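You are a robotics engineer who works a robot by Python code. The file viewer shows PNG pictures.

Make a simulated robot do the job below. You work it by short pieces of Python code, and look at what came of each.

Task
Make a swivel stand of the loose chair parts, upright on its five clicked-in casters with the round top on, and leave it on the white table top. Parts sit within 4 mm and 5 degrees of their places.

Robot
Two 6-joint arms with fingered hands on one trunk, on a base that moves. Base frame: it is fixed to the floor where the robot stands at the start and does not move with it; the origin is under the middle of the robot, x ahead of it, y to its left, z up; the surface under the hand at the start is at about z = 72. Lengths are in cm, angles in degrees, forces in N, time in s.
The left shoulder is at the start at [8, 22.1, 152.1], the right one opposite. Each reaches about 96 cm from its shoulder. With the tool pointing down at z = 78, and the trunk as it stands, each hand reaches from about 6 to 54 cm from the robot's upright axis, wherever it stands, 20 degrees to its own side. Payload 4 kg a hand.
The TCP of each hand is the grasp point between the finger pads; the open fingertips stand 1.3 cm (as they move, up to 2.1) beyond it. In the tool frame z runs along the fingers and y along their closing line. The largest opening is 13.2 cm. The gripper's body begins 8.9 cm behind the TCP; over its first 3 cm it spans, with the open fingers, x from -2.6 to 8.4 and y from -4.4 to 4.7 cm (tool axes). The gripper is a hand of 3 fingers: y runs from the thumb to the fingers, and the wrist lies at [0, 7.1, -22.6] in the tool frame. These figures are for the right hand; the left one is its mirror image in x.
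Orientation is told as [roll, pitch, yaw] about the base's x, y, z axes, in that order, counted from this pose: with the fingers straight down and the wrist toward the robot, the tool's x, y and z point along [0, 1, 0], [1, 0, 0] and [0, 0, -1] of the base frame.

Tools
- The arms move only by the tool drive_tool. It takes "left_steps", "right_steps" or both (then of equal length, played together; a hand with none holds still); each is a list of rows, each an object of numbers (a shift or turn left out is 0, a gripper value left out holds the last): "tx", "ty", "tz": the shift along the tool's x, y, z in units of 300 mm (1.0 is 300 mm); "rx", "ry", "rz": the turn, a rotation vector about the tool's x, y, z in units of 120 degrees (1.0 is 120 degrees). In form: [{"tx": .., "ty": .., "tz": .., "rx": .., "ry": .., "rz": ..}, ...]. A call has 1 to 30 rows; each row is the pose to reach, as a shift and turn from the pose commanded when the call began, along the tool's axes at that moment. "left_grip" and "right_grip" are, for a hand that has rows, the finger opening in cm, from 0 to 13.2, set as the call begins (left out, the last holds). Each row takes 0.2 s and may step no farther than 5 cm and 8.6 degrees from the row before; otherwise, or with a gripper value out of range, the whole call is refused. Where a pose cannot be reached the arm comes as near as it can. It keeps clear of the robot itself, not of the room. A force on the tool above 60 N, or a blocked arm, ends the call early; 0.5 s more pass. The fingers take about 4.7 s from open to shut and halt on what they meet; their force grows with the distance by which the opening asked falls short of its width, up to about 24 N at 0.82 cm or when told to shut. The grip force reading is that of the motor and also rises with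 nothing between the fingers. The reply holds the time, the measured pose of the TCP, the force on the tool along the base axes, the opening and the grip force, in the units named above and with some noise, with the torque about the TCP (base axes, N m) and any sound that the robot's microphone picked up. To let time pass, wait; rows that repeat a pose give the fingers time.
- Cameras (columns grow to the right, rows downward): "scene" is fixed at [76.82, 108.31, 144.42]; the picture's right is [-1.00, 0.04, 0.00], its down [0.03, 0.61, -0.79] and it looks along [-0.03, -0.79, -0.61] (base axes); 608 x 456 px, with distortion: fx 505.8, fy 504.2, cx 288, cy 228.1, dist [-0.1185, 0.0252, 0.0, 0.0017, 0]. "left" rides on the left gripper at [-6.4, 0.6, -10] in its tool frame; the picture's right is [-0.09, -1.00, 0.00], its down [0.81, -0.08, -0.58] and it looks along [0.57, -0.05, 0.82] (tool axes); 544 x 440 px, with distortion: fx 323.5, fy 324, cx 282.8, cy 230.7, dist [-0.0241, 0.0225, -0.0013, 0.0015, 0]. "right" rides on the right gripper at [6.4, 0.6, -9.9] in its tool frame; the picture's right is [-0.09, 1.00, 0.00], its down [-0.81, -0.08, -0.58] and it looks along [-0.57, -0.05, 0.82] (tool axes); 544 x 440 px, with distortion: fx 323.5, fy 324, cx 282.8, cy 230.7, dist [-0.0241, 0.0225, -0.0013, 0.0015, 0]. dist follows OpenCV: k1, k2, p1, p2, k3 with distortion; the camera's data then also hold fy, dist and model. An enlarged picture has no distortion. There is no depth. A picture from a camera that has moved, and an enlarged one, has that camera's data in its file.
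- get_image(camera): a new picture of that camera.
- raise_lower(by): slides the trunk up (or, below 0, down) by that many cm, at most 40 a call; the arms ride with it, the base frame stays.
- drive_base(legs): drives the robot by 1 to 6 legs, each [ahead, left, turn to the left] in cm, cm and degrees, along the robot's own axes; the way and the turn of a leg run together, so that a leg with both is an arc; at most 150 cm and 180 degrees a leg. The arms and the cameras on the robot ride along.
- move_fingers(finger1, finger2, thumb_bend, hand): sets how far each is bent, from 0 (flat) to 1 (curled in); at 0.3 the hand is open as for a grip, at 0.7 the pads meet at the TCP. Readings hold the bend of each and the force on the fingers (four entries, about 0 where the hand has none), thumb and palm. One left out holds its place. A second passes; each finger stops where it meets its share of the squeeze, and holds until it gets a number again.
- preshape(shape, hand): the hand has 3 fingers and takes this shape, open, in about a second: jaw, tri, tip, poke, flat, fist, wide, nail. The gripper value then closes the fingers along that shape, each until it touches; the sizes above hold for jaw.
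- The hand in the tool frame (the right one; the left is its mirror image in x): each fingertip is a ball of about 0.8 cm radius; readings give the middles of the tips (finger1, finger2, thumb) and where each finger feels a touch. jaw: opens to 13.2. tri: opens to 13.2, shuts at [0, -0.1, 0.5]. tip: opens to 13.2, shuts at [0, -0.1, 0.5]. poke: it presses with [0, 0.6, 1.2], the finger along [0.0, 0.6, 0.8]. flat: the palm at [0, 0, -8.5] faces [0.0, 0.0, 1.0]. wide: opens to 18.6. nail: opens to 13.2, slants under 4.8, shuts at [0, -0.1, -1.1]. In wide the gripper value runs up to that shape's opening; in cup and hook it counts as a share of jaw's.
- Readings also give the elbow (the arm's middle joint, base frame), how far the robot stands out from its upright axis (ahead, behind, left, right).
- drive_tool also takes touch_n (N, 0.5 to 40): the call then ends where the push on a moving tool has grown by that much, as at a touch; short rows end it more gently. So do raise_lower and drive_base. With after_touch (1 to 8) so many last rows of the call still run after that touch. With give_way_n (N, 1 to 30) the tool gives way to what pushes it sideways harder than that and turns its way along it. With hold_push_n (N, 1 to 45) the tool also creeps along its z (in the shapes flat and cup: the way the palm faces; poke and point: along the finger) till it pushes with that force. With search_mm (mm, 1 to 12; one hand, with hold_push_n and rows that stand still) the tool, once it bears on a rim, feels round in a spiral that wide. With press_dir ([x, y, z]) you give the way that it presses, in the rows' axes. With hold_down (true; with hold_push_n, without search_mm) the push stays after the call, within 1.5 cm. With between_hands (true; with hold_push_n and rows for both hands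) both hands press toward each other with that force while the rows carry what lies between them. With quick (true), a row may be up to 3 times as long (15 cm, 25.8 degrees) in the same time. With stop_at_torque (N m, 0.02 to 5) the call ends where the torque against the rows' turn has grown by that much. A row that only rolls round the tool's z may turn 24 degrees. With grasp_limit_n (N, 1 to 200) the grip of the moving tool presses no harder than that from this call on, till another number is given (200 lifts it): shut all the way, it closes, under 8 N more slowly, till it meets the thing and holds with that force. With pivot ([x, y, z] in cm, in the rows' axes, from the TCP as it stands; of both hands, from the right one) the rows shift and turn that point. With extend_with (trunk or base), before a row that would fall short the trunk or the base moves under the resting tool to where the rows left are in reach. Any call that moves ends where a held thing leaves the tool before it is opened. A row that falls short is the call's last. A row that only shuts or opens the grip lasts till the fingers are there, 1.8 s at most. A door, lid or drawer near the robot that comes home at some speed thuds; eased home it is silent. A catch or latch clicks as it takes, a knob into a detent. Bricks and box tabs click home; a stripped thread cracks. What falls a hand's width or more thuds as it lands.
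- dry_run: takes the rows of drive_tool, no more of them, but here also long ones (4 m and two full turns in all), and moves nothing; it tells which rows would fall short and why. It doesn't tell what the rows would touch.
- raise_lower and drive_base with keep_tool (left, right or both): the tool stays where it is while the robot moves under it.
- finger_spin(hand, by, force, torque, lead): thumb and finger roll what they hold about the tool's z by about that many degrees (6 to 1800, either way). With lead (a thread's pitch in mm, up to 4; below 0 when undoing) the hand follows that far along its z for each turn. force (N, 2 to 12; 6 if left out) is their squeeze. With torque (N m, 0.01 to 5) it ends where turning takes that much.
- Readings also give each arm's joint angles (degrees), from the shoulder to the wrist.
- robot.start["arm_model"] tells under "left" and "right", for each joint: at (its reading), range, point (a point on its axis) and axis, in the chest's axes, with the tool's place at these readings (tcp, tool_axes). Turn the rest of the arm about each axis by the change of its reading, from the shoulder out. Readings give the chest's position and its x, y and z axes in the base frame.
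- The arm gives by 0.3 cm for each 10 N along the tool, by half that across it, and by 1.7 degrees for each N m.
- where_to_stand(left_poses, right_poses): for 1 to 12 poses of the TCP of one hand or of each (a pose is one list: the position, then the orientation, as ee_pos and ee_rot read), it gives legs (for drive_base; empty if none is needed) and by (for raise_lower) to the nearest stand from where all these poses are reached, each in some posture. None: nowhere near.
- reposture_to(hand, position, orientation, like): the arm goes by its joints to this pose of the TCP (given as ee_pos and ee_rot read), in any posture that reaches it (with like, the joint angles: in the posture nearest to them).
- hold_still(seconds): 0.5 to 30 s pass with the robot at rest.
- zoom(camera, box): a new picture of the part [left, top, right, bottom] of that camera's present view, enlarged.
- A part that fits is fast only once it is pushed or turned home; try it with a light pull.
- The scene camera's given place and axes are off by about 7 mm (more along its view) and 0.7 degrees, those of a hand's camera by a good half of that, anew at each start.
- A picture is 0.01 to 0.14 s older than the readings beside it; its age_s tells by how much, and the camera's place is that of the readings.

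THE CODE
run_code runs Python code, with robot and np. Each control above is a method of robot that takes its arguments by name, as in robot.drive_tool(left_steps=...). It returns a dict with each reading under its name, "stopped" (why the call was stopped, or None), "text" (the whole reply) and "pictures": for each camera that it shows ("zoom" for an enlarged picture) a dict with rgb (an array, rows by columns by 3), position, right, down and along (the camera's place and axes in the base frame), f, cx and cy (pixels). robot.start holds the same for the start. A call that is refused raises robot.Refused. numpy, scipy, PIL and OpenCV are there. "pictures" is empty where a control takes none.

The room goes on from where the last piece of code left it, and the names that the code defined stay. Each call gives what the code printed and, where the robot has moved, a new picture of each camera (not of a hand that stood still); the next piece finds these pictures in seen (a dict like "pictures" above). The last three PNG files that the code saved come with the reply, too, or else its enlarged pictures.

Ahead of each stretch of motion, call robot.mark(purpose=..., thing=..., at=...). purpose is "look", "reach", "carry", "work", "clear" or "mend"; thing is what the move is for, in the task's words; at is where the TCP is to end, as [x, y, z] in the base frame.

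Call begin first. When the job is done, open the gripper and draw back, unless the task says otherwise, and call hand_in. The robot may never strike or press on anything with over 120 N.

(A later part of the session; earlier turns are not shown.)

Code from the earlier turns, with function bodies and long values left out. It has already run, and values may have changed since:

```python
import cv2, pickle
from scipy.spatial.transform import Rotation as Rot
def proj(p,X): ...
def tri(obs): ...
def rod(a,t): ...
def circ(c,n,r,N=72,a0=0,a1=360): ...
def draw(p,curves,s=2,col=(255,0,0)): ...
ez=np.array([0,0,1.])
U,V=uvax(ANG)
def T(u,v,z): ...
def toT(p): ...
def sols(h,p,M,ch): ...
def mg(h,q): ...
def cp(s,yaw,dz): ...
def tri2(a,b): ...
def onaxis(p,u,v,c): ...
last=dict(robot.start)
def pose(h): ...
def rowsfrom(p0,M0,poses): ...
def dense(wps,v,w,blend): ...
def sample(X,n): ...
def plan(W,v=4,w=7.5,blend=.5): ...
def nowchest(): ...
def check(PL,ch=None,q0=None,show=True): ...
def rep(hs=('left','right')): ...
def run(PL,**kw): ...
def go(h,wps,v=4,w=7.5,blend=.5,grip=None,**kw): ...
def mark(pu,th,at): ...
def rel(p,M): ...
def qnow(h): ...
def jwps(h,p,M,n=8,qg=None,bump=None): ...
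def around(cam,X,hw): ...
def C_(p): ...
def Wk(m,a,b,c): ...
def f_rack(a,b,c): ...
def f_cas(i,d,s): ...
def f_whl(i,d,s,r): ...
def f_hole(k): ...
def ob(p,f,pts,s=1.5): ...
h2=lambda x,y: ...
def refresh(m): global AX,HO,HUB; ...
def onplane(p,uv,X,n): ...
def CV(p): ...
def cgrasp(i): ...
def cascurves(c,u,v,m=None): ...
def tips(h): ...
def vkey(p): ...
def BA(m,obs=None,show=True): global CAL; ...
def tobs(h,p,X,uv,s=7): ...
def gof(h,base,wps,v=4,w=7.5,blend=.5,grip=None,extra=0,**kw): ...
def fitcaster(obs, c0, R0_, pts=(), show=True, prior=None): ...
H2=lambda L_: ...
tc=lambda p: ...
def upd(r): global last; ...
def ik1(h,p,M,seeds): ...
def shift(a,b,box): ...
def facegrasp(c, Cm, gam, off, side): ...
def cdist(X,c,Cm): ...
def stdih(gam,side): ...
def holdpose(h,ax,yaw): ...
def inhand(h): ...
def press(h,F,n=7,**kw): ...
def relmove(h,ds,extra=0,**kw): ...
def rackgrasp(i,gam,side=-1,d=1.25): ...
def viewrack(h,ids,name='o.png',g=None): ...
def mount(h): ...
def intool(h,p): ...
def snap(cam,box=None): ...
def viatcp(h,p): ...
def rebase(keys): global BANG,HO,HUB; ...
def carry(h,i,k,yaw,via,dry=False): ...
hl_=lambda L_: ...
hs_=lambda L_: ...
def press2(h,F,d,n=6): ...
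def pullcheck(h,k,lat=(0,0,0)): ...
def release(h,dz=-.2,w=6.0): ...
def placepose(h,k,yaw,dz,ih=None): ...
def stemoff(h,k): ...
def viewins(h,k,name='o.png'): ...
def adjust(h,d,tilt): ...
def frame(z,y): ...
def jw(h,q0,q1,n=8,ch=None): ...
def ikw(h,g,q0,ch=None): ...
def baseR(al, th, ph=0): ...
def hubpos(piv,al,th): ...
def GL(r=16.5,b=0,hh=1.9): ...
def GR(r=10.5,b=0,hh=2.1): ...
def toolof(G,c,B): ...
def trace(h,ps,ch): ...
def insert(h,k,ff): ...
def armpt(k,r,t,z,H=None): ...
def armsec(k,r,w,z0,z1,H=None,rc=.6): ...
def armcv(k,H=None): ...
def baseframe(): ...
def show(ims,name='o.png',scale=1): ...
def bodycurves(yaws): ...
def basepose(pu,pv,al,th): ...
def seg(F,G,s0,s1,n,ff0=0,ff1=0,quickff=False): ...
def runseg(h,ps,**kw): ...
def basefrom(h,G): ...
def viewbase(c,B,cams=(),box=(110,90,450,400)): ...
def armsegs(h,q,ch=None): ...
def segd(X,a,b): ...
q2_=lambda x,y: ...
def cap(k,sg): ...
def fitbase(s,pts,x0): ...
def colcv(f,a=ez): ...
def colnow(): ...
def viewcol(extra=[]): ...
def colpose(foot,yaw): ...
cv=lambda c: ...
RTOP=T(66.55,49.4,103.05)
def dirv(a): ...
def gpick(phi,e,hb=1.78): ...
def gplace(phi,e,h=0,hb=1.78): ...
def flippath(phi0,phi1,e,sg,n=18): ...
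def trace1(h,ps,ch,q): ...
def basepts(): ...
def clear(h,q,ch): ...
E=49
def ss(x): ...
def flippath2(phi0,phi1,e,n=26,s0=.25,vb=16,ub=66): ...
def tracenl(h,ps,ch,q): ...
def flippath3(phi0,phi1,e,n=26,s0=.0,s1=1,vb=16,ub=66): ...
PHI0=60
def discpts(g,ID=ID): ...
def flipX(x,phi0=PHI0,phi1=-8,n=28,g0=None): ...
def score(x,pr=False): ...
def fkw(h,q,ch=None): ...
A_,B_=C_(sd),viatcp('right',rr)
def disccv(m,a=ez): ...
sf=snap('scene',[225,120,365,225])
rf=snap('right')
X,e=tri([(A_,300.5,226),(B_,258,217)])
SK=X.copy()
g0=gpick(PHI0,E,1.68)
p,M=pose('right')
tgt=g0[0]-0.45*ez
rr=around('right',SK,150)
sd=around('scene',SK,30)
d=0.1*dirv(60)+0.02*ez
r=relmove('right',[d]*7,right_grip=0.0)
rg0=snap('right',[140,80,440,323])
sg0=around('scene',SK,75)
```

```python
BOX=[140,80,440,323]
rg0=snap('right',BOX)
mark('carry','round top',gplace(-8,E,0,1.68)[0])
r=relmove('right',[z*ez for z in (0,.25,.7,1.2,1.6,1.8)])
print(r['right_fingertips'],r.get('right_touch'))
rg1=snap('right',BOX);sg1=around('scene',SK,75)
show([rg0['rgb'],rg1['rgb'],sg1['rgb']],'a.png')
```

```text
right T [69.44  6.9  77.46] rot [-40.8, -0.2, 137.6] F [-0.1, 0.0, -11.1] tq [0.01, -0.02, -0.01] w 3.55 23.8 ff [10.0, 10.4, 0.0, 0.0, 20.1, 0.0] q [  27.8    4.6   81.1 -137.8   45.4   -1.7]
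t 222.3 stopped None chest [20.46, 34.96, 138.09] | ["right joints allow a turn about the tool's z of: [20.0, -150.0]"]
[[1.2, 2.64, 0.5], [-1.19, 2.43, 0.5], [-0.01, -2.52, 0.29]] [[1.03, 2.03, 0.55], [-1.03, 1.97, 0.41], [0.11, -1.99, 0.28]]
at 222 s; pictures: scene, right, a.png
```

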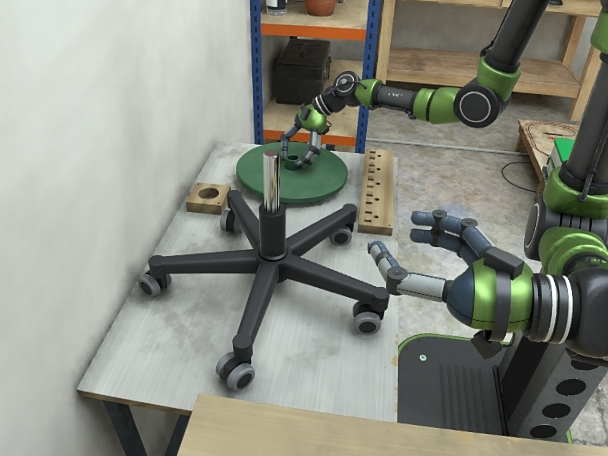

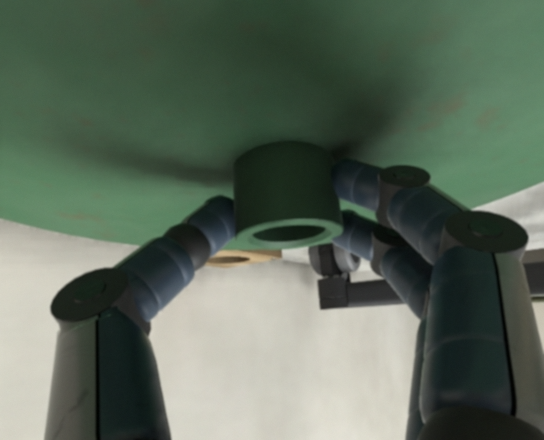

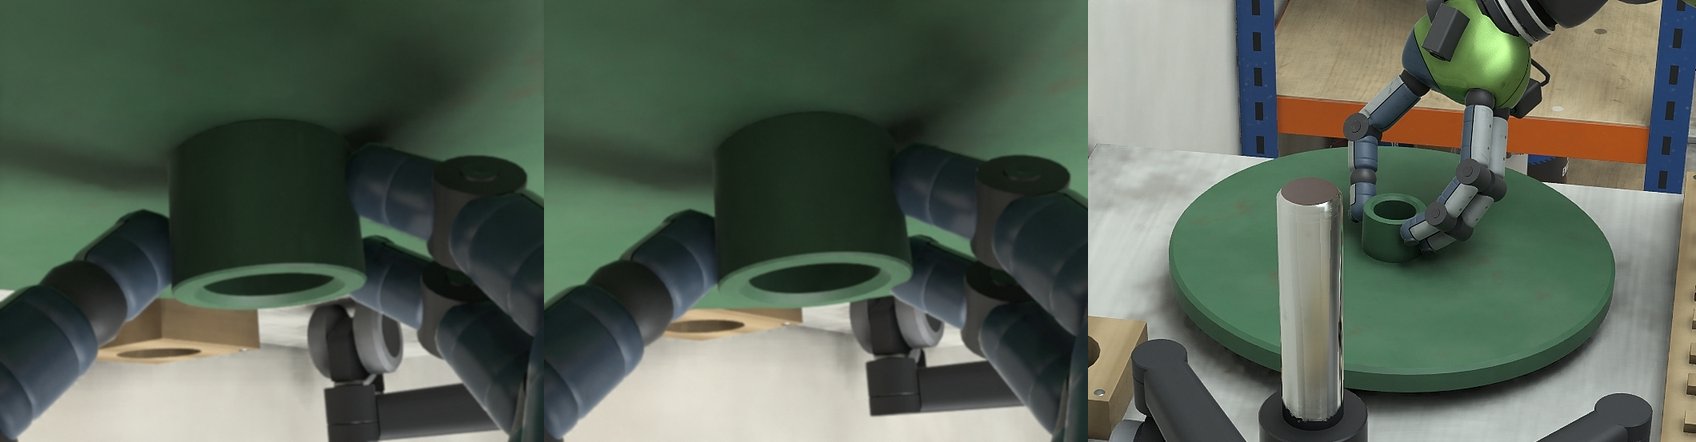

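```python
rg2=snap('right',BOX);t2=last['t']
r=upd(robot.hold_still(seconds=1.5));rep('right');print(r['right_mean force'],r['right_fingertips'],r.get('right_touch'))
rg3=snap('right',BOX);sg3=around('scene',SK,75)
show([rg1['rgb'],rg3['rgb'],sg3['rgb']],'a.png')
for a,b in ((rg0,rg1),(rg1,rg2),(rg2,rg3)):print(shift(a,b,[190,250,350,300]),shift(a,b,[200,100,330,150]))
```

```text
right T [69.47  6.87 77.49] rot [-40.8, -0.1, 137.6] F [0.6, -1.1, -11.2] tq [-0.05, 0.01, 0.01] w 3.55 23.6 ff [10.0, 10.5, 0.1, 0.1, 20.2, 0.1] q [  27.8    4.6   81.1 -137.8   45.4   -1.8]
t 223.8 stopped None chest [20.46, 34.96, 138.09] | []
[0.05, 0.02, -10.85] [[1.2, 2.64, 0.5], [-1.19, 2.43, 0.5], [-0.01, -2.52, 0.29]] [[0.94, 2.12, 0.58], [-0.9, 2.0, 0.39], [0.08, -2.0, 0.34]]
(5, -10, 0.79) (2, -7, 0.99)
(0, 0, 1.0) (0, 0, 0.99)
(0, 0, 0.99) (0, 0, 0.99)
at 224 s; pictures: scene, a.png
```

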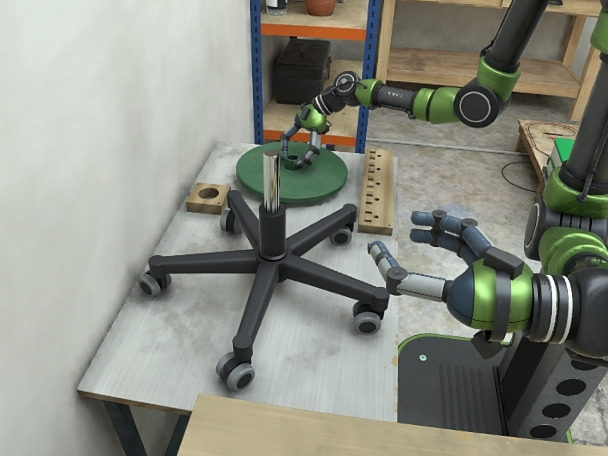

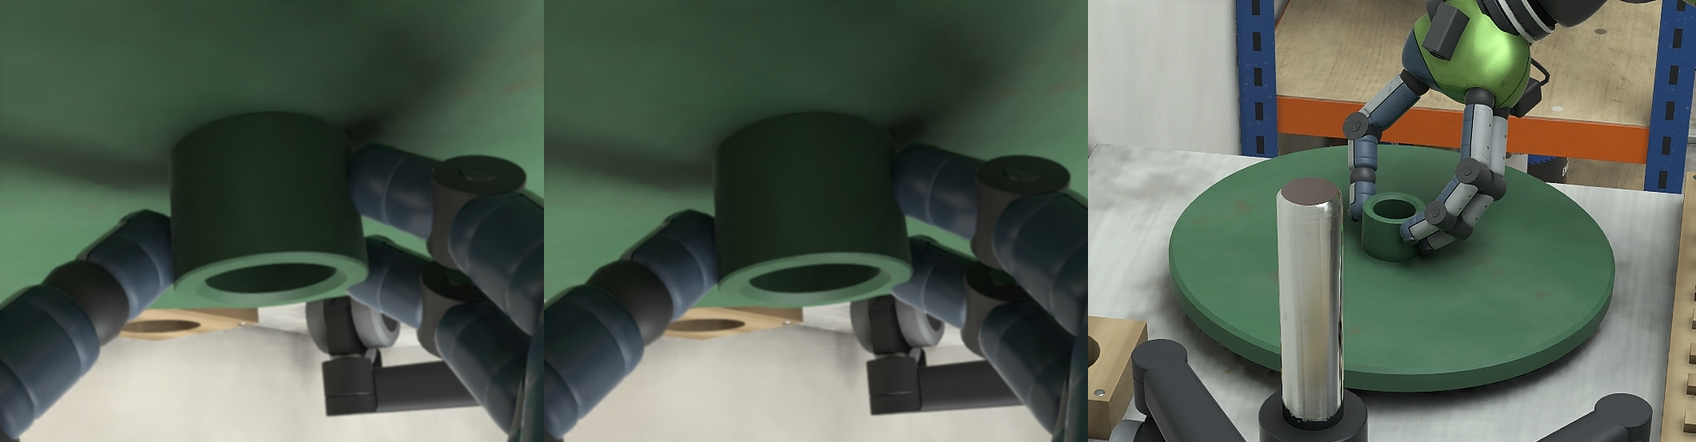

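```python
from scipy.optimize import least_squares
from scipy.ndimage import map_coordinates,gaussian_filter
def green(p):
    a=gaussian_filter(p['rgb'].astype(float),(1,1,0))+4;return (a[...,1]-np.maximum(a[...,0],a[...,2]*1.0))/a[...,1]
def hull(P,cv):
    q=proj(P,np.vstack(cv));h=cv2.convexHull(q.astype(np.float32),returnPoints=False)[:,0];return q[np.r_[h,h[0]]]
def dpoly(q,pts):
    a=q[:-1];d=q[1:]-a;t=np.clip(((pts[:,None]-a)*d).sum(2)/((d*d).sum(1)+1e-9),0,1);e=pts[:,None]-(a+t[...,None]*d);n=(e*e).sum(2);i=n.argmin(1);k=np.arange(len(pts))
    return np.sign(d[i,0]*e[k,i,1]-d[i,1]*e[k,i,0])*np.sqrt(n[k,i])
def circn(c,a,r,n=180):
    b=np.cross(a,[1,0,0] if abs(a[0])<.8 else [0,1,0]);b/=np.linalg.norm(b);t=np.linspace(0,2*np.pi,n+1)[:,None];return c+r*(np.cos(t)*b+np.sin(t)*np.cross(a,b))
def rimcv(m,a):return [circn(m+h*a,a,r) for h,r in ((-3.0,14.7),(-3.3,15),(-4.3,15),(-4.6,14.7))]
def edgepts(P,m,a,w=25):
    q=hull(P,rimcv(m,a));c=q.mean(0);L=np.r_[0,np.cumsum(np.linalg.norm(np.diff(q,axis=0),axis=1))];out=[]
    I=gaussian_filter(P['rgb'].astype(float),(1,1,0));G=green(P);Hh,Ww=G.shape
    for s in np.linspace(0,L[-1],160,endpoint=False):
        x=np.array([np.interp(s,L,q[:,i]) for i in (0,1)]);y=np.array([np.interp(s+2,L,q[:,i]) for i in (0,1)]);n=np.array([y[1]-x[1],x[0]-y[0]]);n/=np.linalg.norm(n)+1e-9
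        if n@(x-c)<0:n=-n
        k=np.arange(-w,w,.5);S=x+k[:,None]*n
        if S.min()<1 or S[:,0].max()>Ww-2 or S[:,1].max()>Hh-2:continue
        g=map_coordinates(G,S.T[::-1],order=1);R_=map_coordinates(I[...,0],S.T[::-1],order=1);i=np.where(g>.13)[0]
        if len(i)<6 or i[-1]>len(k)-10 or i[-1]<8:continue
        j=i[-1];dr=np.gradient(R_)[j-6:j+7]
        if dr.max()<3:continue
        out.append(S[j-6+dr.argmax()])
    return np.array(out)
def fitdisc(P,m,a,prior=.15,w=25):
    pts=edgepts(P,m,a,w);b=np.cross(a,U if abs(a@U)<.8 else V);b/=np.linalg.norm(b);c=np.cross(a,b)
    def un(x):
        A=a+x[3]*b+x[4]*c;A/=np.linalg.norm(A);return m+x[:3],A
    s=least_squares(lambda x:np.r_[dpoly(hull(P,rimcv(*un(x))),pts),x[:3]/prior],np.zeros(5),loss='soft_l1',x_scale=[1,1,1,.07,.07],diff_step=None)
    return un(s.x)+(len(pts),np.median(np.abs(s.fun[:-3])))
for sg_,m in ((sg0,SK),(sg3,SK+1.5*ez)):
    mm,aa,n,e=fitdisc(C_(sg_),m,ez);print(toT(mm),'tilt along d, left',np.degrees(aa@dirv(60)).round(1),np.degrees(aa@dirv(150)).round(1),n,e)
show([draw(C_(sg3),disccv(mm,aa),s=1),draw(viatcp('right',rg3),disccv(mm,aa),s=1)],'a.png')
p,M=pose('right');print([round((p+M@t-mm)@aa,2) for t in last['right_touch']])
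```

```text
[69.67  7.16 76.5 ] tilt along d, left 0.3 0.3 123 0.3174364742375785
[69.6   6.98 77.97] tilt along d, left -0.9 1.9 69 0.49763270179168045
[np.float64(-1.45), np.float64(-0.13), np.float64(-0.86)]
at 224 s; pictures: a.png
```

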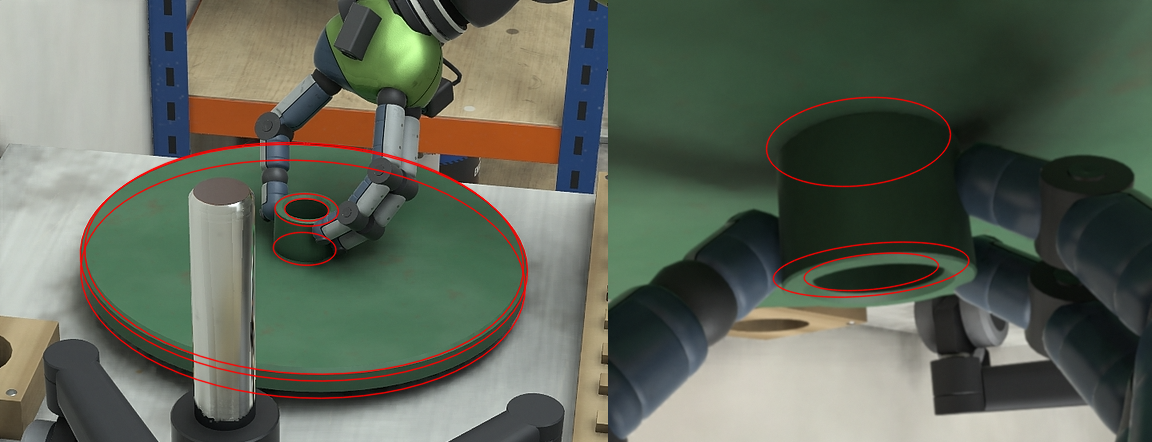

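```python
a1=ez+np.radians(-3.3)*dirv(60)+np.radians(1.0)*dirv(150);a1/=np.linalg.norm(a1);m1=T(69.45,6.9,78.05)
show([draw(C_(sg3),disccv(m1,a1),s=2),draw(viatcp('right',rg3),disccv(m1,a1),s=1)],'a.png')
print([round((p+M@t-m1)@a1,2) for t in last['right_touch']])
```

```text
[np.float64(-1.55), np.float64(-0.28), np.float64(-0.92)]
at 224 s; pictures: a.png
```

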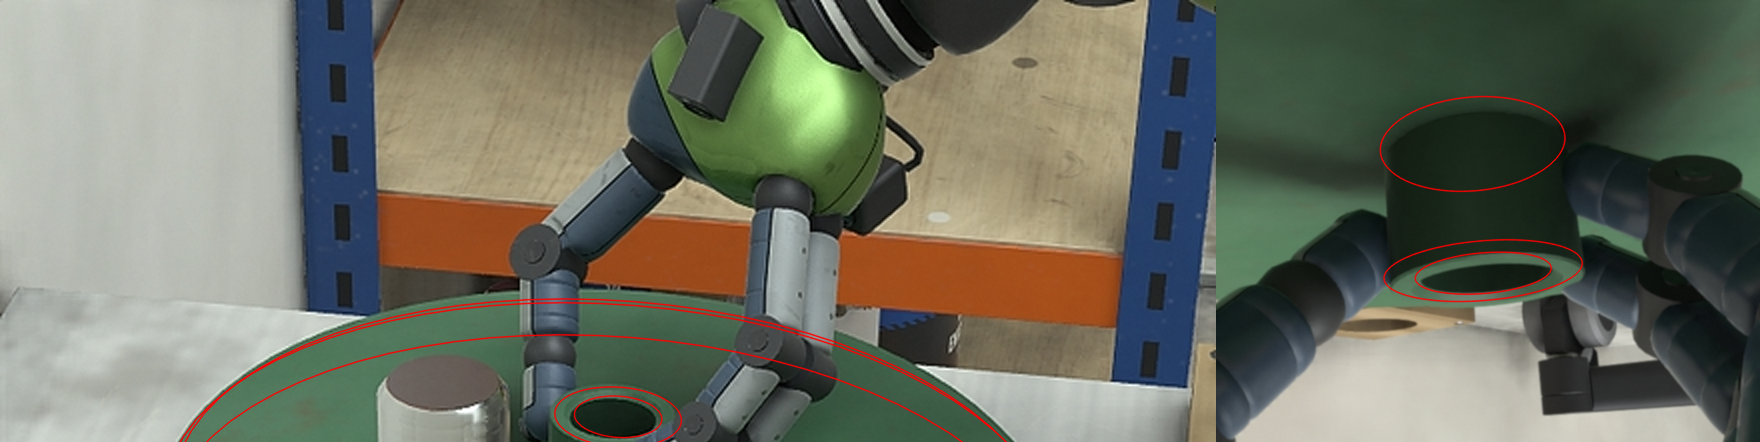

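```python
def visibles(P,m,a):
    o=P['position'];v=o-m;v-=a*(v@a);D=np.linalg.norm(v);v/=D;w=np.cross(a,v)
    arc=lambda h,r,t0,t1,n:np.array([m+h*a+r*(np.cos(t)*v+np.sin(t)*w) for t in np.radians(np.linspace(t0,t1,n))])
    th=np.arccos(2.1/D)
    side=lambda s:np.array([m+h*a+2.1*(np.cos(th)*v+s*np.sin(th)*w) for h in np.linspace(-2.8,-.3,6)])
    return [arc(0,2.1,-65,65,16),arc(-3,2.1,-55,55,14),arc(-.25,1.45,125,235,12),side(1),side(-1),arc(-3,14.7,125,235,30)]
def fitin(Ps,m,a,ws=(14,8,5,4)):
    Is=[np.log(gaussian_filter(P['rgb'].astype(float),(1.2,1.2,0))+8) for P in Ps]
    for w in ws:
        obs=[]
        for ip,(P,I) in enumerate(zip(Ps,Is)):
            for cv in visibles(P,m,a):
                q=proj(P,cv);t=np.gradient(q,axis=0);n=np.c_[t[:,1],-t[:,0]];n/=np.linalg.norm(n,axis=1)[:,None]
                for X,x,nn in zip(cv,q,n):
                    k=np.arange(-w,w+.1,.25);S=x+k[:,None]*nn
                    if S.min()<1 or S[:,0].max()>I.shape[1]-2 or S[:,1].max()>I.shape[0]-2:continue
                    g=np.linalg.norm([np.gradient(map_coordinates(I[...,c],S.T[::-1],order=3,prefilter=False)) for c in range(3)],axis=0)*4;j=g.argmax()
                    if g[j]>.05 and 0<j<len(k)-1:obs.append((ip,X-m,S[j],nn))
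        def res(x):
            R_=Rot.from_rotvec(x[3:]).as_matrix();return np.r_[[(proj(Ps[i],m+x[:3]+R_@X)[0]-s)@n for i,X,s,n in obs],100*x[3:]@a]
        s=least_squares(res,np.zeros(6),loss='cauchy',f_scale=.7,x_scale=[1,1,1,.1,.1,.1]);m=m+s.x[:3];a=Rot.from_rotvec(s.x[3:]).apply(a)
    return m,a,len(obs),np.median(np.abs(s.fun))
p,M=pose('right')
for pic,(ms,as_) in ((rg0,(T(69.6,7.1,78.3),ez)),(rg3,(T(69.45,6.9,78.2),a1))):
    P=viatcp('right',pic);mm,aa,n,e=fitin([P],ms,as_)
    print(toT(mm),'tilt',np.degrees(aa@dirv(60)).round(1),np.degrees(aa@dirv(150)).round(1),n,e,'tool',M.T@(mm-p),[round((t-mm)@aa,2) for t in tips('right')],[round((p+M@t-mm)@aa,2) for t in last['right_touch']])
show([draw(C_(sg3),disccv(mm,aa),s=1),draw(P,visibles(P,mm,aa),s=1)],'a.png')
```

```text
[69.57  7.16 78.35] tilt 0.2 0.4 55 0.32754168150900703 tool [-0.79  0.06 -0.46] [np.float64(-2.01), np.float64(-0.44), np.float64(-1.1)] [np.float64(-1.9), np.float64(-0.55), np.float64(-1.19)]
[69.55  7.21 78.2 ] tilt -3.8 1.6 65 0.589516075310604 tool [-0.72  0.1  -0.31] [np.float64(-1.73), np.float64(-0.3), np.float64(-0.98)] [np.float64(-1.65), np.float64(-0.4), np.float64(-1.06)]
at 224 s; pictures: a.png
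```

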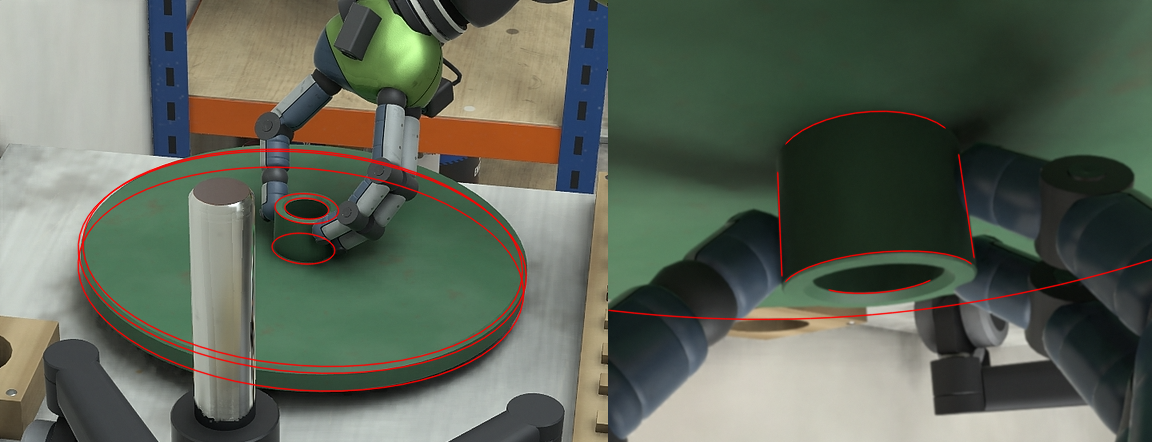

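```python
a1=ez+np.radians(-2.4)*dirv(60)+np.radians(1.3)*dirv(150);a1/=np.linalg.norm(a1)
mm,aa,n,e=fitin([P],mm,a1,ws=(8,5,4));print(toT(mm),'tilt',np.degrees(aa@dirv(60)).round(1),np.degrees(aa@dirv(150)).round(1),n,e)
Rl=Rot.from_rotvec(np.cross(aa,ez)).as_matrix()
mark('mend','round top',p-1.4*ez)
r=go('right',[(p-1.2*ez,Rl@M)],v=.8,w=2)
ra=snap('right',BOX)
for lim in (18,15.5,13.5,12,10.5):
    r=relmove('right',[0*ez]*2,grasp_limit_n=lim)
    rb=snap('right',BOX);s_=shift(ra,rb,[200,100,330,150]);print(lim,s_,shift(ra,rb,[190,250,350,300]))
    if r['right_force'][2]>-8 or abs(s_[1])>5:break
show([ra['rgb'],rb['rgb']],'a.png')
```

```text
[69.55  7.21 78.2 ] tilt -3.8 1.6 65 0.602249625291904
right T [69.56  6.88 76.17] rot [-37.3, -2.0, 137.5] F [0.0, -1.0, -10.2] tq [-0.01, -0.02, 0.01] w 3.55 24.3 ff [9.6, 10.3, 0.1, 0.0, 20.2, 0.1] q [  26.2    5.5   79.9 -143.6   45.5    1.8]
t 225.1 stopped None chest [20.46, 34.96, 138.09] | ["right joints allow a turn about the tool's z of: [20.0, -160.0]"]
right T [69.67  6.82 76.27] rot [-37.3, -2.0, 137.5] F [-0.5, 0.0, -11.6] tq [0.02, 0.0, 0.01] w 3.61 18.2 ff [8.4, 8.7, 0.1, 0.0, 17.4, 0.1] q [  26.3    5.6   79.8 -143.6   45.5    1.7]
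t 225.9 stopped None chest [20.47, 34.96, 138.09] | ["right joints allow a turn about the tool's z of: [20.0, -160.0]"]
18 (-1, -1, 0.98) (-3, -1, 0.95)
right T [69.67  6.82 76.28] rot [-37.3, -2.0, 137.5] F [0.2, 0.3, -9.9] tq [-0.06, -0.01, 0.03] w 3.55 15.9 ff [7.1, 7.0, 0.0, 0.1, 13.5, 0.0] q [  26.2    5.6   79.8 -143.6   45.5    1.7]
t 226.8 stopped None chest [20.47, 34.96, 138.09] | ["right joints allow a turn about the tool's z of: [20.0, -160.0]"]
15.5 (-3, -8, 0.98) (-5, -10, 0.81)
at 227 s; pictures: scene, right, a.png
```

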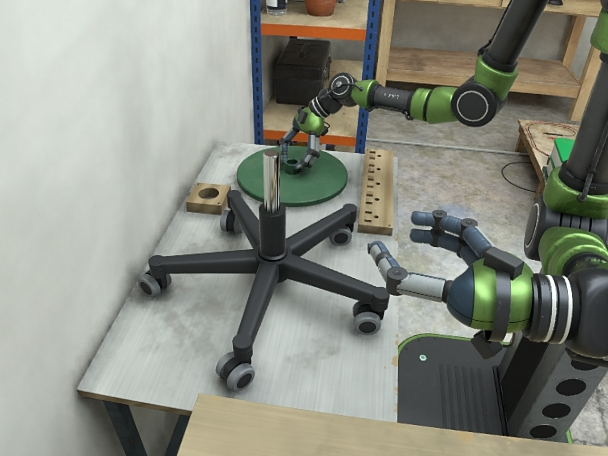

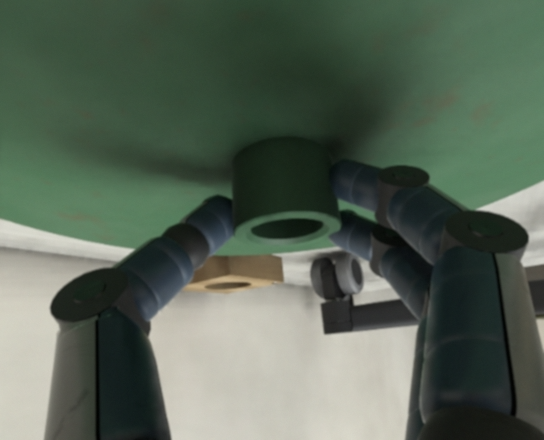

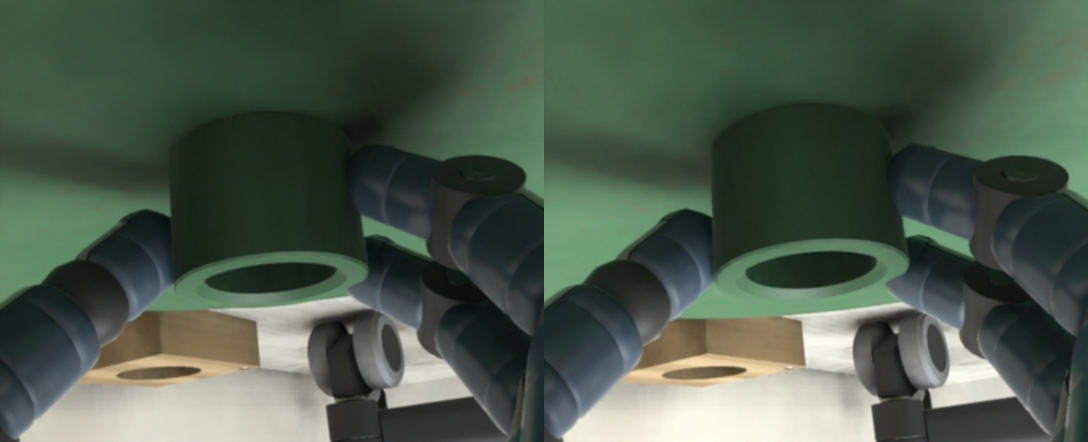

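```python
c0,C0=nowchest();print(toT(c0))
def rimg(h,cen,beta,rho,rr=11.0):
    # rho=0: fingers below (y down); 90: y toward the robot; 180: fingers on top
    l=dirv(90+beta);s=1 if h=='right' else -1;y=-np.cos(np.radians(rho))*ez-np.sin(np.radians(rho))*dirv(beta)
    return (cen-s*(rr+.45)*l,frame(s*l,y))
CEN0=RTOP+0.8*ez
for dz in (0,10,20):
    ch=(c0+dz*ez,C0)
    for beta in (12,):
        for h in ('right','left'):
            for rho,hh in ((0,0),(90,18),(180,5),(180,0)):
                print(dz,beta,h,rho,hh,[s.round().astype(int).tolist() for s in sols(h,*rimg(h,CEN0+hh*ez,beta,rho),ch)])
    for e,phi in ((65,110),(65,135),(65,160),(85,180)):
        g=gpick(phi,e,1.5);g=(g[0]-SK+RTOP+(4.6+2)*ez,g[1]);print('  socket',e,phi,[s.round().astype(int).tolist() for s in sols('right',*g,ch)])
```

```text
[ 12.77  38.56 137.64]
0 12 right 0 0 [[0, 27, 54, 129, -105, 91], [0, 27, 54, -51, 105, -89]]
0 12 right 90 18 [[2, 21, 106, -106, 70, 40], [2, 21, 106, 74, -70, -140]]
0 12 right 180 5 [[0, 27, 86, 55, -114, -79], [0, 27, 86, -125, 114, 101]]
0 12 right 180 0 [[0, 25, 80, 52, -109, -86], [0, 25, 80, -128, 109, 94]]
0 12 left 0 0 [[29, 11, 77, 131, -104, 100], [29, 11, 77, -49, 104, -80]]
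0 12 left 90 18 [[33, 10, 122, -103, 76, 44], [33, 10, 122, 77, -76, -136]]
0 12 left 180 5 []
0 12 left 180 0 []
  socket 65 110 [[-26, 30, 107, 15, -92, -158]]
  socket 65 135 [[-24, 35, 97, -147, 96, 2]]
  socket 65 160 [[-23, 42, 84, -135, 104, -17], [-23, 42, 84, 45, -104, 163]]
  socket 85 180 [[-28, 40, 92, -141, 109, -39], [-28, 40, 92, 39, -109, 141]]
10 12 right 0 0 []
10 12 right 90 18 [[2, 15, 97, -100, 66, 24], [2, 15, 97, 80, -66, -156]]
10 12 right 180 5 [[0, 25, 73, 51, -104, -92], [0, 24, 73, -129, 104, 88]]
10 12 right 180 0 [[0, 25, 64, 49, -99, -99], [0, 25, 64, -131, 99, 81]]
10 12 left 0 0 []
10 12 left 90 18 [[33, 3, 112, -99, 72, 27], [33, 3, 112, 81, -72, -153]]
10 12 left 180 5 [[29, 11, 92, -128, 112, 90], [29, 11, 92, 52, -112, -90]]
10 12 left 180 0 [[29, 11, 85, 50, -107, -97], [29, 11, 85, -130, 107, 83]]
  socket 65 110 [[-26, 21, 101, 15, -78, -162]]
  socket 65 135 [[-24, 28, 91, -147, 85, -5]]
  socket 65 160 [[-23, 35, 77, -136, 95, -26], [-23, 35, 77, 44, -95, 154]]
  socket 85 180 [[-28, 32, 87, 37, -99, 133], [-28, 32, 87, -143, 99, -47]]
20 12 right 0 0 []
20 12 right 90 18 [[2, 13, 83, -93, 64, 7]]
20 12 right 180 5 [[0, 27, 52, 48, -92, -106], [0, 27, 52, -132, 92, 74]]
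20 12 right 180 0 [[0, 33, 32, -131, 83, 64], [0, 33, 32, 49, -83, -116]]
20 12 left 0 0 []
20 12 left 90 18 [[33, 0, 99, -93, 71, 10], [33, 0, 99, 87, -71, -170]]
20 12 left 180 5 [[29, 11, 75, -132, 101, 76], [29, 11, 75, 48, -101, -104]]
20 12 left 180 0 [[29, 14, 64, -133, 95, 69], [29, 14, 64, 47, -95, -111]]
  socket 65 110 [[-26, 16, 91, 16, -64, -166], [-26, 16, 91, -164, 64, 14]]
  socket 65 135 [[-24, 24, 80, -146, 72, -14], [-24, 24, 80, 34, -72, 166]]
  socket 65 160 [[-23, 33, 65, 44, -84, 143], [-23, 33, 65, -136, 84, -37]]
  socket 85 180 [[-28, 28, 77, 37, -87, 124], [-28, 28, 77, -143, 87, -56]]
at 227 s; pictures: none, as the robot has not moved
```

```python
r=relmove('right',[z*ez for z in (-.25,-.5,-.6)])
r=relmove('right',[0*ez]*5,right_grip=5.5,grasp_limit_n=200)
pic=snap('right',BOX);P=viatcp('right',pic);sg=around('scene',SK,75)
m_s,a_s,n,e=fitdisc(C_(sg),SK,ez);print(toT(m_s),toT(a_s),n,e)
mm,aa,n,e=fitin([P],m_s+.1*ez,ez);print(toT(mm),toT(aa),n,e)
show([draw(C_(sg),disccv(mm,aa),s=1),draw(P,visibles(P,mm,aa),s=1)],'a.png')
ch=nowchest()
for phi in (70,80,90):
    g=gpick(phi,65,1.5);g2=gpick(135,65,1.5);g2=(g2[0]-SK+RTOP+(4.6+2.5)*ez,g2[1])
    PL=plan({'right':[g,(g[0]+8*ez,rod(ez,8)@g[1]),(T(67,22,g2[0][2]-3),rod(ez,100-phi)@g[1]),(T(67,30,g2[0][2]+.5),rod(ez,110-phi)@g[1]),g2]})
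    o=check(PL);print(o['right'][::3].round())
```

```text
right T [69.69  6.83 76.22] rot [-37.4, -1.7, 137.5] F [0.6, 0.5, 2.8] tq [0.0, 0.02, 0.04] w 3.57 15.6 ff [7.6, 7.5, 0.1, 0.0, 14.3, 0.1] q [  26.3    5.8   79.1 -143.1   45.2    1.2]
t 227.7 stopped None chest [20.28, 35.16, 138.09] | ["right joints allow a turn about the tool's z of: [20.0, -150.0]"]
right T [69.59  6.82 76.32] rot [-37.2, -1.9, 137.6] F [0.2, 0.0, 0.6] tq [0.01, -0.01, -0.03] w 5.47 0.1 ff [0.1, 0.0, 0.0, 0.0, 0.1, 0.0] q [  26.4    5.7   79.6 -143.5   45.6    1.6]
t 230.9 stopped None chest [20.31, 35.11, 138.07] | ["right joints allow a turn about the tool's z of: [20.0, -160.0]"]
[69.49  7.   76.58] [-0.    0.01  1.  ] 121 0.2994901089622288
[69.61  6.98 76.54] [-0.    0.01  1.  ] 62 0.36095478271613674
right 20 rows err 0.0 margin 12 maxstep 7.0 end [ -23.   36.   97. -147.   96.    2.]
[[  26.    6.   80. -146.   47.    1.]
 [  23.    8.   86. -152.   57.   -5.]
 [  19.   10.  102. -151.   75.   -2.]
 [  12.   14.  113. -151.   90.    4.]
 [   3.   22.  118. -149.  101.    9.]
 [ -11.   28.  111. -149.  101.    8.]
 [ -22.   35.   99. -147.   97.    3.]]
right 21 rows err 0.01 margin 12 maxstep 7.0 end [ -23.   36.   97. -147.   96.    2.]
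[[  26.    6.   80. -144.   47.   -0.]
 [  24.   11.   78. -145.   55.  -15.]
 [  22.   12.   93. -146.   74.  -13.]
 [  15.   13.  108. -148.   87.   -2.]
 [   7.   20.  118. -150.   99.    7.]
 [  -6.   26.  114. -149.  103.    9.]
 [ -19.   32.  103. -148.   99.    5.]]
right 22 rows err 0.02 margin 12 maxstep 7.0 end [ -23.   36.   97. -147.   96.    2.]
[[  26.    7.   79. -143.   47.   -1.]
 [  25.   12.   74. -140.   56.  -20.]
 [  24.   15.   82. -141.   73.  -25.]
 [  18.   14.  101. -144.   85.  -11.]
 [  10.   17.  115. -148.   95.    3.]
 [  -1.   24.  117. -149.  103.   10.]
 [ -15.   30.  108. -148.  100.    7.]
 [ -23.   36.   97. -147.   96.    2.]]
at 231 s; pictures: scene, right, a.png
```

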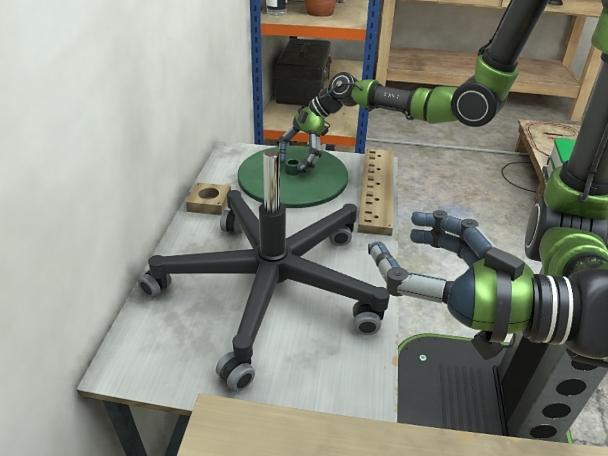

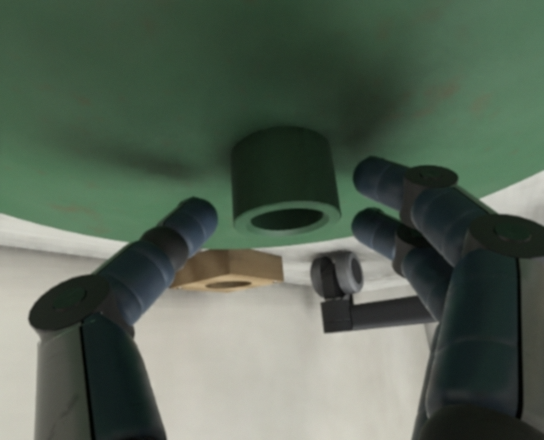

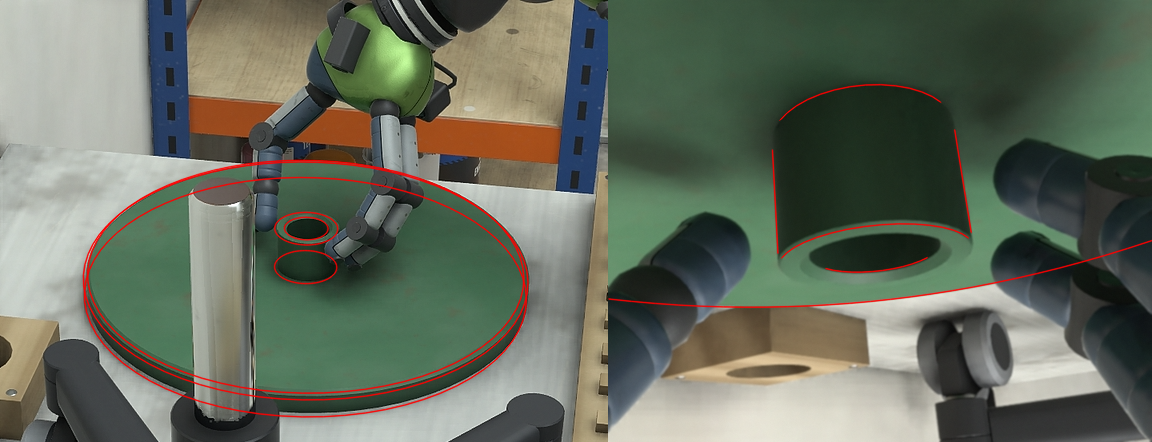

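```python
SK=T(69.6,6.98,76.56);E2=72
g=gpick(82,E2,1.5);g2=gpick(145,E2,1.5);g2=(g2[0]-SK+RTOP+(4.6+2.5)*ez,g2[1])
W=[(g[0]+8*ez,rod(ez,8)@g[1]),(T(67,22,g2[0][2]-2),rod(ez,112-82)@g[1]),(T(67,30,g2[0][2]+.5),rod(ez,122-82)@g[1]),g2]
o=check(plan({'right':[g]+W}));print(o['right'][::3].round())
if min(mg('right',q) for q in o['right'])>=5:
    mark('mend','round top',g[0])
    go('right',[g],w=6,grip=5.5)
    r=relmove('right',[0*ez]*9,right_grip=0.0)
    rg0=snap('right',BOX)
    mark('carry','round top',g2[0]-2.5*ez)
    r=relmove('right',[z*ez for z in (.25,.8,1.5,2.1,2.4)])
    print(r['right_fingertips'],r.get('right_touch'))
    rg1=snap('right',BOX);sg1=around('scene',SK,75)
    show([rg0['rgb'],rg1['rgb'],sg1['rgb']],'a.png')
```

```text
right 22 rows err 0.02 margin 8 maxstep 7.0 end [ -25.   37.   95. -148.  100.   -8.]
[[  26.    6.   80. -145.   47.    0.]
 [  22.    9.   79. -151.   53.  -12.]
 [  21.   11.   91. -151.   70.  -17.]
 [  15.   13.  106. -151.   86.  -11.]
 [   8.   20.  115. -150.  100.   -5.]
 [  -4.   27.  115. -148.  107.   -1.]
 [ -17.   32.  106. -148.  104.   -4.]
 [ -25.   37.   95. -148.  100.   -8.]]
right T [69.73  7.03 75.45] rot [-18.2, -0.3, 159.2] F [0.5, 3.4, 10.3] tq [0.08, 0.38, -0.11] w 5.5 0.0 ff [10.7, 0.0, 0.0, 0.0, 0.0, 0.0] q [  20.5   10.3   77.7 -152.5   53.2  -15.2]
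t 232.9 stopped None chest [20.31, 35.28, 138.1] | ["right joints allow a turn about the tool's z of: [10.0, -150.0]"]
right T [69.73  6.94 75.27] rot [-18.1, -0.2, 159.5] F [3.6, 2.1, 7.0] tq [0.0, 0.28, 0.06] w 3.66 24.2 ff [14.3, 12.2, 0.0, 0.0, 22.6, 0.0] q [  20.4   10.3   77.6 -152.3   53.   -15.7]
t 235.9 stopped None chest [20.33, 35.22, 138.0] | ["right joints allow a turn about the tool's z of: [10.0, -150.0]"]
right T [69.63  7.08 77.77] rot [-18.4, 0.1, 159.3] F [-2.7, 2.9, 1.4] tq [0.02, 0.04, -0.05] w 1.39 24.0 ff [4.5, 0.0, 0.0, 0.1, 0.0, 0.0] q [  20.5    9.4   82.7 -153.5   56.6  -13.2]
t 238.0 stopped stopped in row 5 (right hand): the held thing left the tool; the commanded pose is now the measured one chest [20.29, 35.19, 137.97] | ["right joints allow a turn about the tool's z of: [10.0, -130.0]", 'stopped in row 5 (right hand): the held thing left the tool; the commanded pose is now the measured one']
[[1.23, 1.13, 0.14], [-1.17, 0.41, 0.12], [-0.08, 0.04, -0.37]] [[1.66, 0.78, 0.69], None, None]
at 239 s; pictures: scene, right, a.png
```

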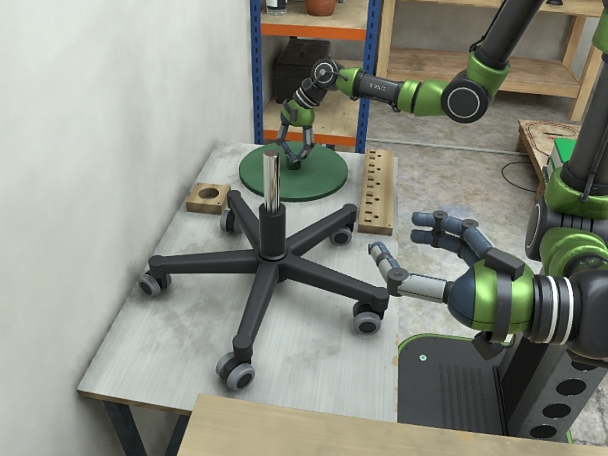

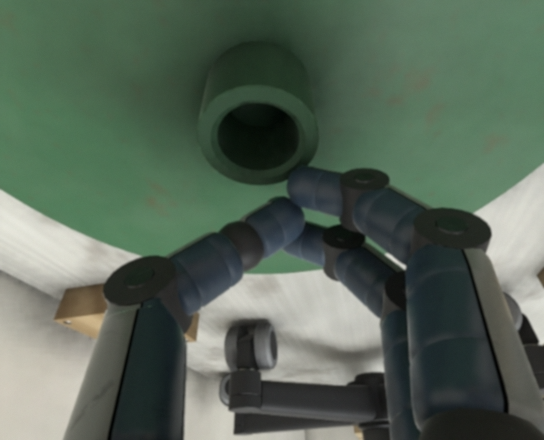

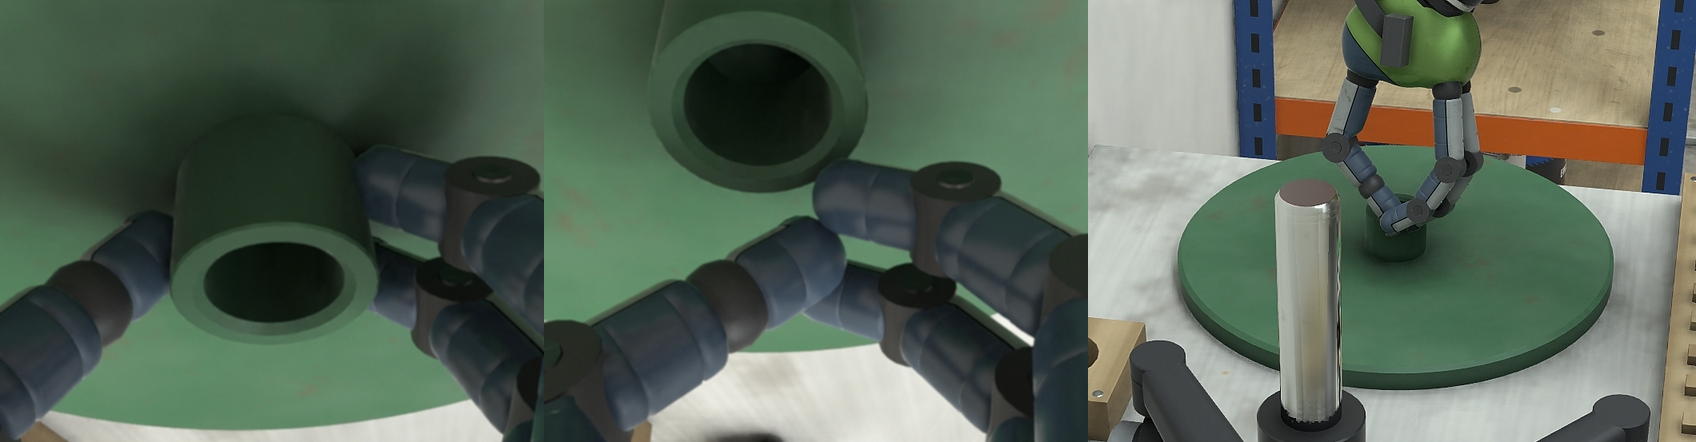

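```python
p,M=pose('right')
P=viatcp('right',rg0)
best=None
for dx in (-.4,0,.4):
    for dz in (1.0,1.3):
        m_=p+dz*ez+(.15+dx)*dirv(82);o=fitin([P],m_,ez)
        print(toT(o[0]-p),(o[0]-p)@dirv(82),(o[0]-p)@dirv(172),toT(o[1]),o[2:])
        if best is None or o[2]/(o[3]+.3)>best[2]/(best[3]+.3):best=o
pic=snap('right',[110,0,410,243]);P1=viatcp('right',pic);sg=around('scene',SK,75)
m_s,a_s,n,e=fitdisc(C_(sg),SK-2.3*V-.3*U,ez,prior=.5);print(toT(m_s),toT(a_s),n,e)
show([draw(P,visibles(P,*best[:2])+[circ(p+M@t,M@[-.57,0,.82],.75) for t in ([1.2,2.45,.5],[-1.2,2.45,.5],[0,-2.6,.3])],s=1),draw(P1,disccv(m_s),s=1),draw(C_(sg),disccv(m_s),s=1)],'a.png')
```

```text
[-0.22 -0.21  1.29] -0.23376066038230373 0.18778038360947483 [-0.01 -0.    1.  ] (62, np.float64(0.4578077202639528))
[-0.22 -0.21  1.29] -0.23746551322920215 0.18811983134029567 [-0.01 -0.    1.  ] (62, np.float64(0.5157538094927109))
[-0.22 -0.21  1.29] -0.2351101334330891 0.188326785509769 [-0.01 -0.    1.  ] (62, np.float64(0.47555295708465617))
[-0.18 -0.11  1.26] -0.13516399934475506 0.16359108576904602 [-0. -0.  1.] (63, np.float64(0.41621430586499764))
[0.26 0.89 0.73] 0.9168270826206742 -0.13847360078688606 [-0.   -0.01  1.  ] (38, np.float64(0.47701076709313517))
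[-0.18 -0.09  1.64] -0.10936448176067917 0.16541766753014198 [0.   0.02 1.  ] (45, np.float64(0.34733625537339874))
[69.8   4.27 76.5 ] [-0.    0.01  1.  ] 123 0.40899030069072495
at 240 s; pictures: a.png
```

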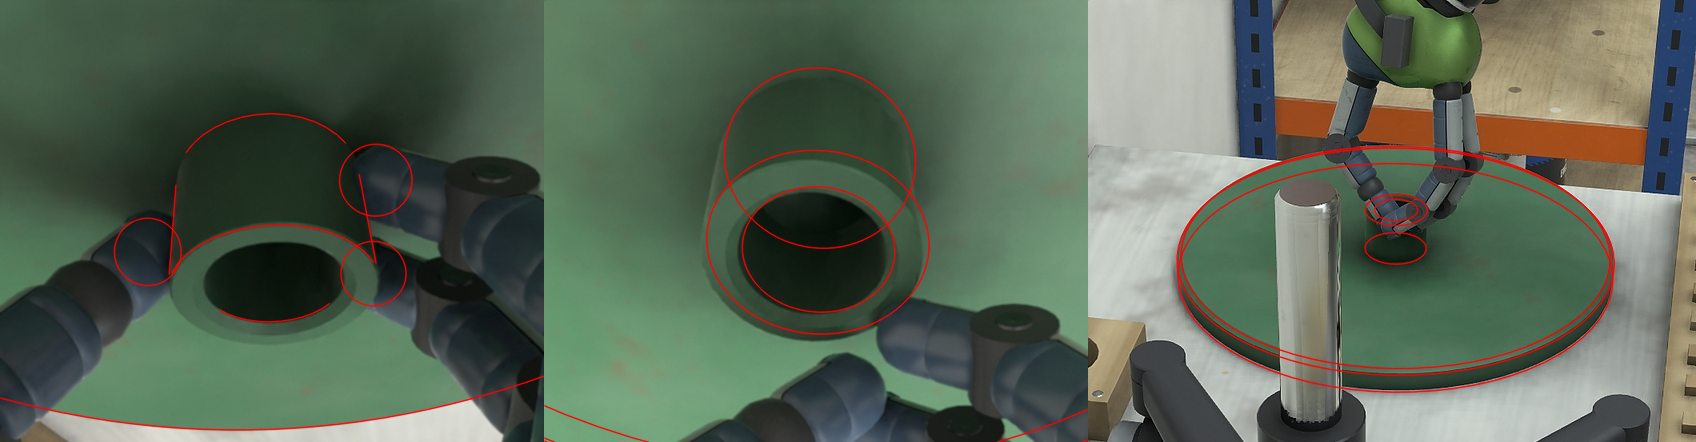

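```python
mm,aa,n,e=fitin([P1],m_s+.15*V+.1*ez,ez);print(toT(mm),toT(aa),n,e)
SK=T(69.87,4.4,76.56);E3=56;PHI3=70
g=gpick(PHI3,E3,1.6)
mark('mend','round top',g[0])
p,M=pose('right')
r=relmove('right',[z*ez for z in (.3,.6,.8,.9,1.0,1.0)],right_grip=6.0)
r=go('right',[(g[0]+2.8*ez,g[1]),(g[0]+.8*ez,g[1])],v=2,w=6)
pic=snap('right',BOX);P=viatcp('right',pic);mm,aa,n,e=fitin([P],SK,ez);print(toT(mm),toT(aa),n,e)
p,M=pose('right');tp=tips('right');mid=(tp[0]+tp[1])/4+tp[2]/2
print('socket - tips: along',(mm-mid)@dirv(PHI3),'left',(mm-mid)@dirv(PHI3+90),[round((t-mm)@ez,2) for t in tp])
show([draw(P,visibles(P,mm,aa),s=1)],'a.png')
```

```text
[69.94  4.3  76.7 ] [-0.01 -0.01  1.  ] 42 0.22229105637374472
right T [69.56  6.89 78.58] rot [-18.4, 0.1, 159.3] F [0.9, 0.7, -0.1] tq [0.0, 0.01, 0.03] w 6.0 0.1 ff [0.0, 0.1, 0.1, 0.1, 0.0, 0.0] q [  20.6    9.3   84.3 -153.8   58.   -12.6]
t 241.6 stopped None chest [20.33, 35.16, 137.97] | ["right joints allow a turn about the tool's z of: [10.0, -120.0]"]
right T [69.82  4.21 76.46] rot [-34.0, -0.1, 147.3] F [0.4, -0.4, -0.8] tq [0.0, 0.01, -0.03] w 6.0 0.0 ff [0.1, 0.0, 0.0, 0.1, 0.1, 0.0] q [  29.3   10.5   74.7 -138.1   51.8  -13. ]
t 243.4 stopped None chest [20.32, 35.14, 137.98] | ["right joints allow a turn about the tool's z of: [20.0, -110.0]"]
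[69.89  4.3  76.56] [0. 0. 1.] 65 0.27365004713856167
socket - tips: along -0.09218099593799078 left -0.043656415740144804 [np.float64(-1.18), np.float64(0.08), np.float64(-0.4)]
at 243 s; pictures: scene, right, a.png
```

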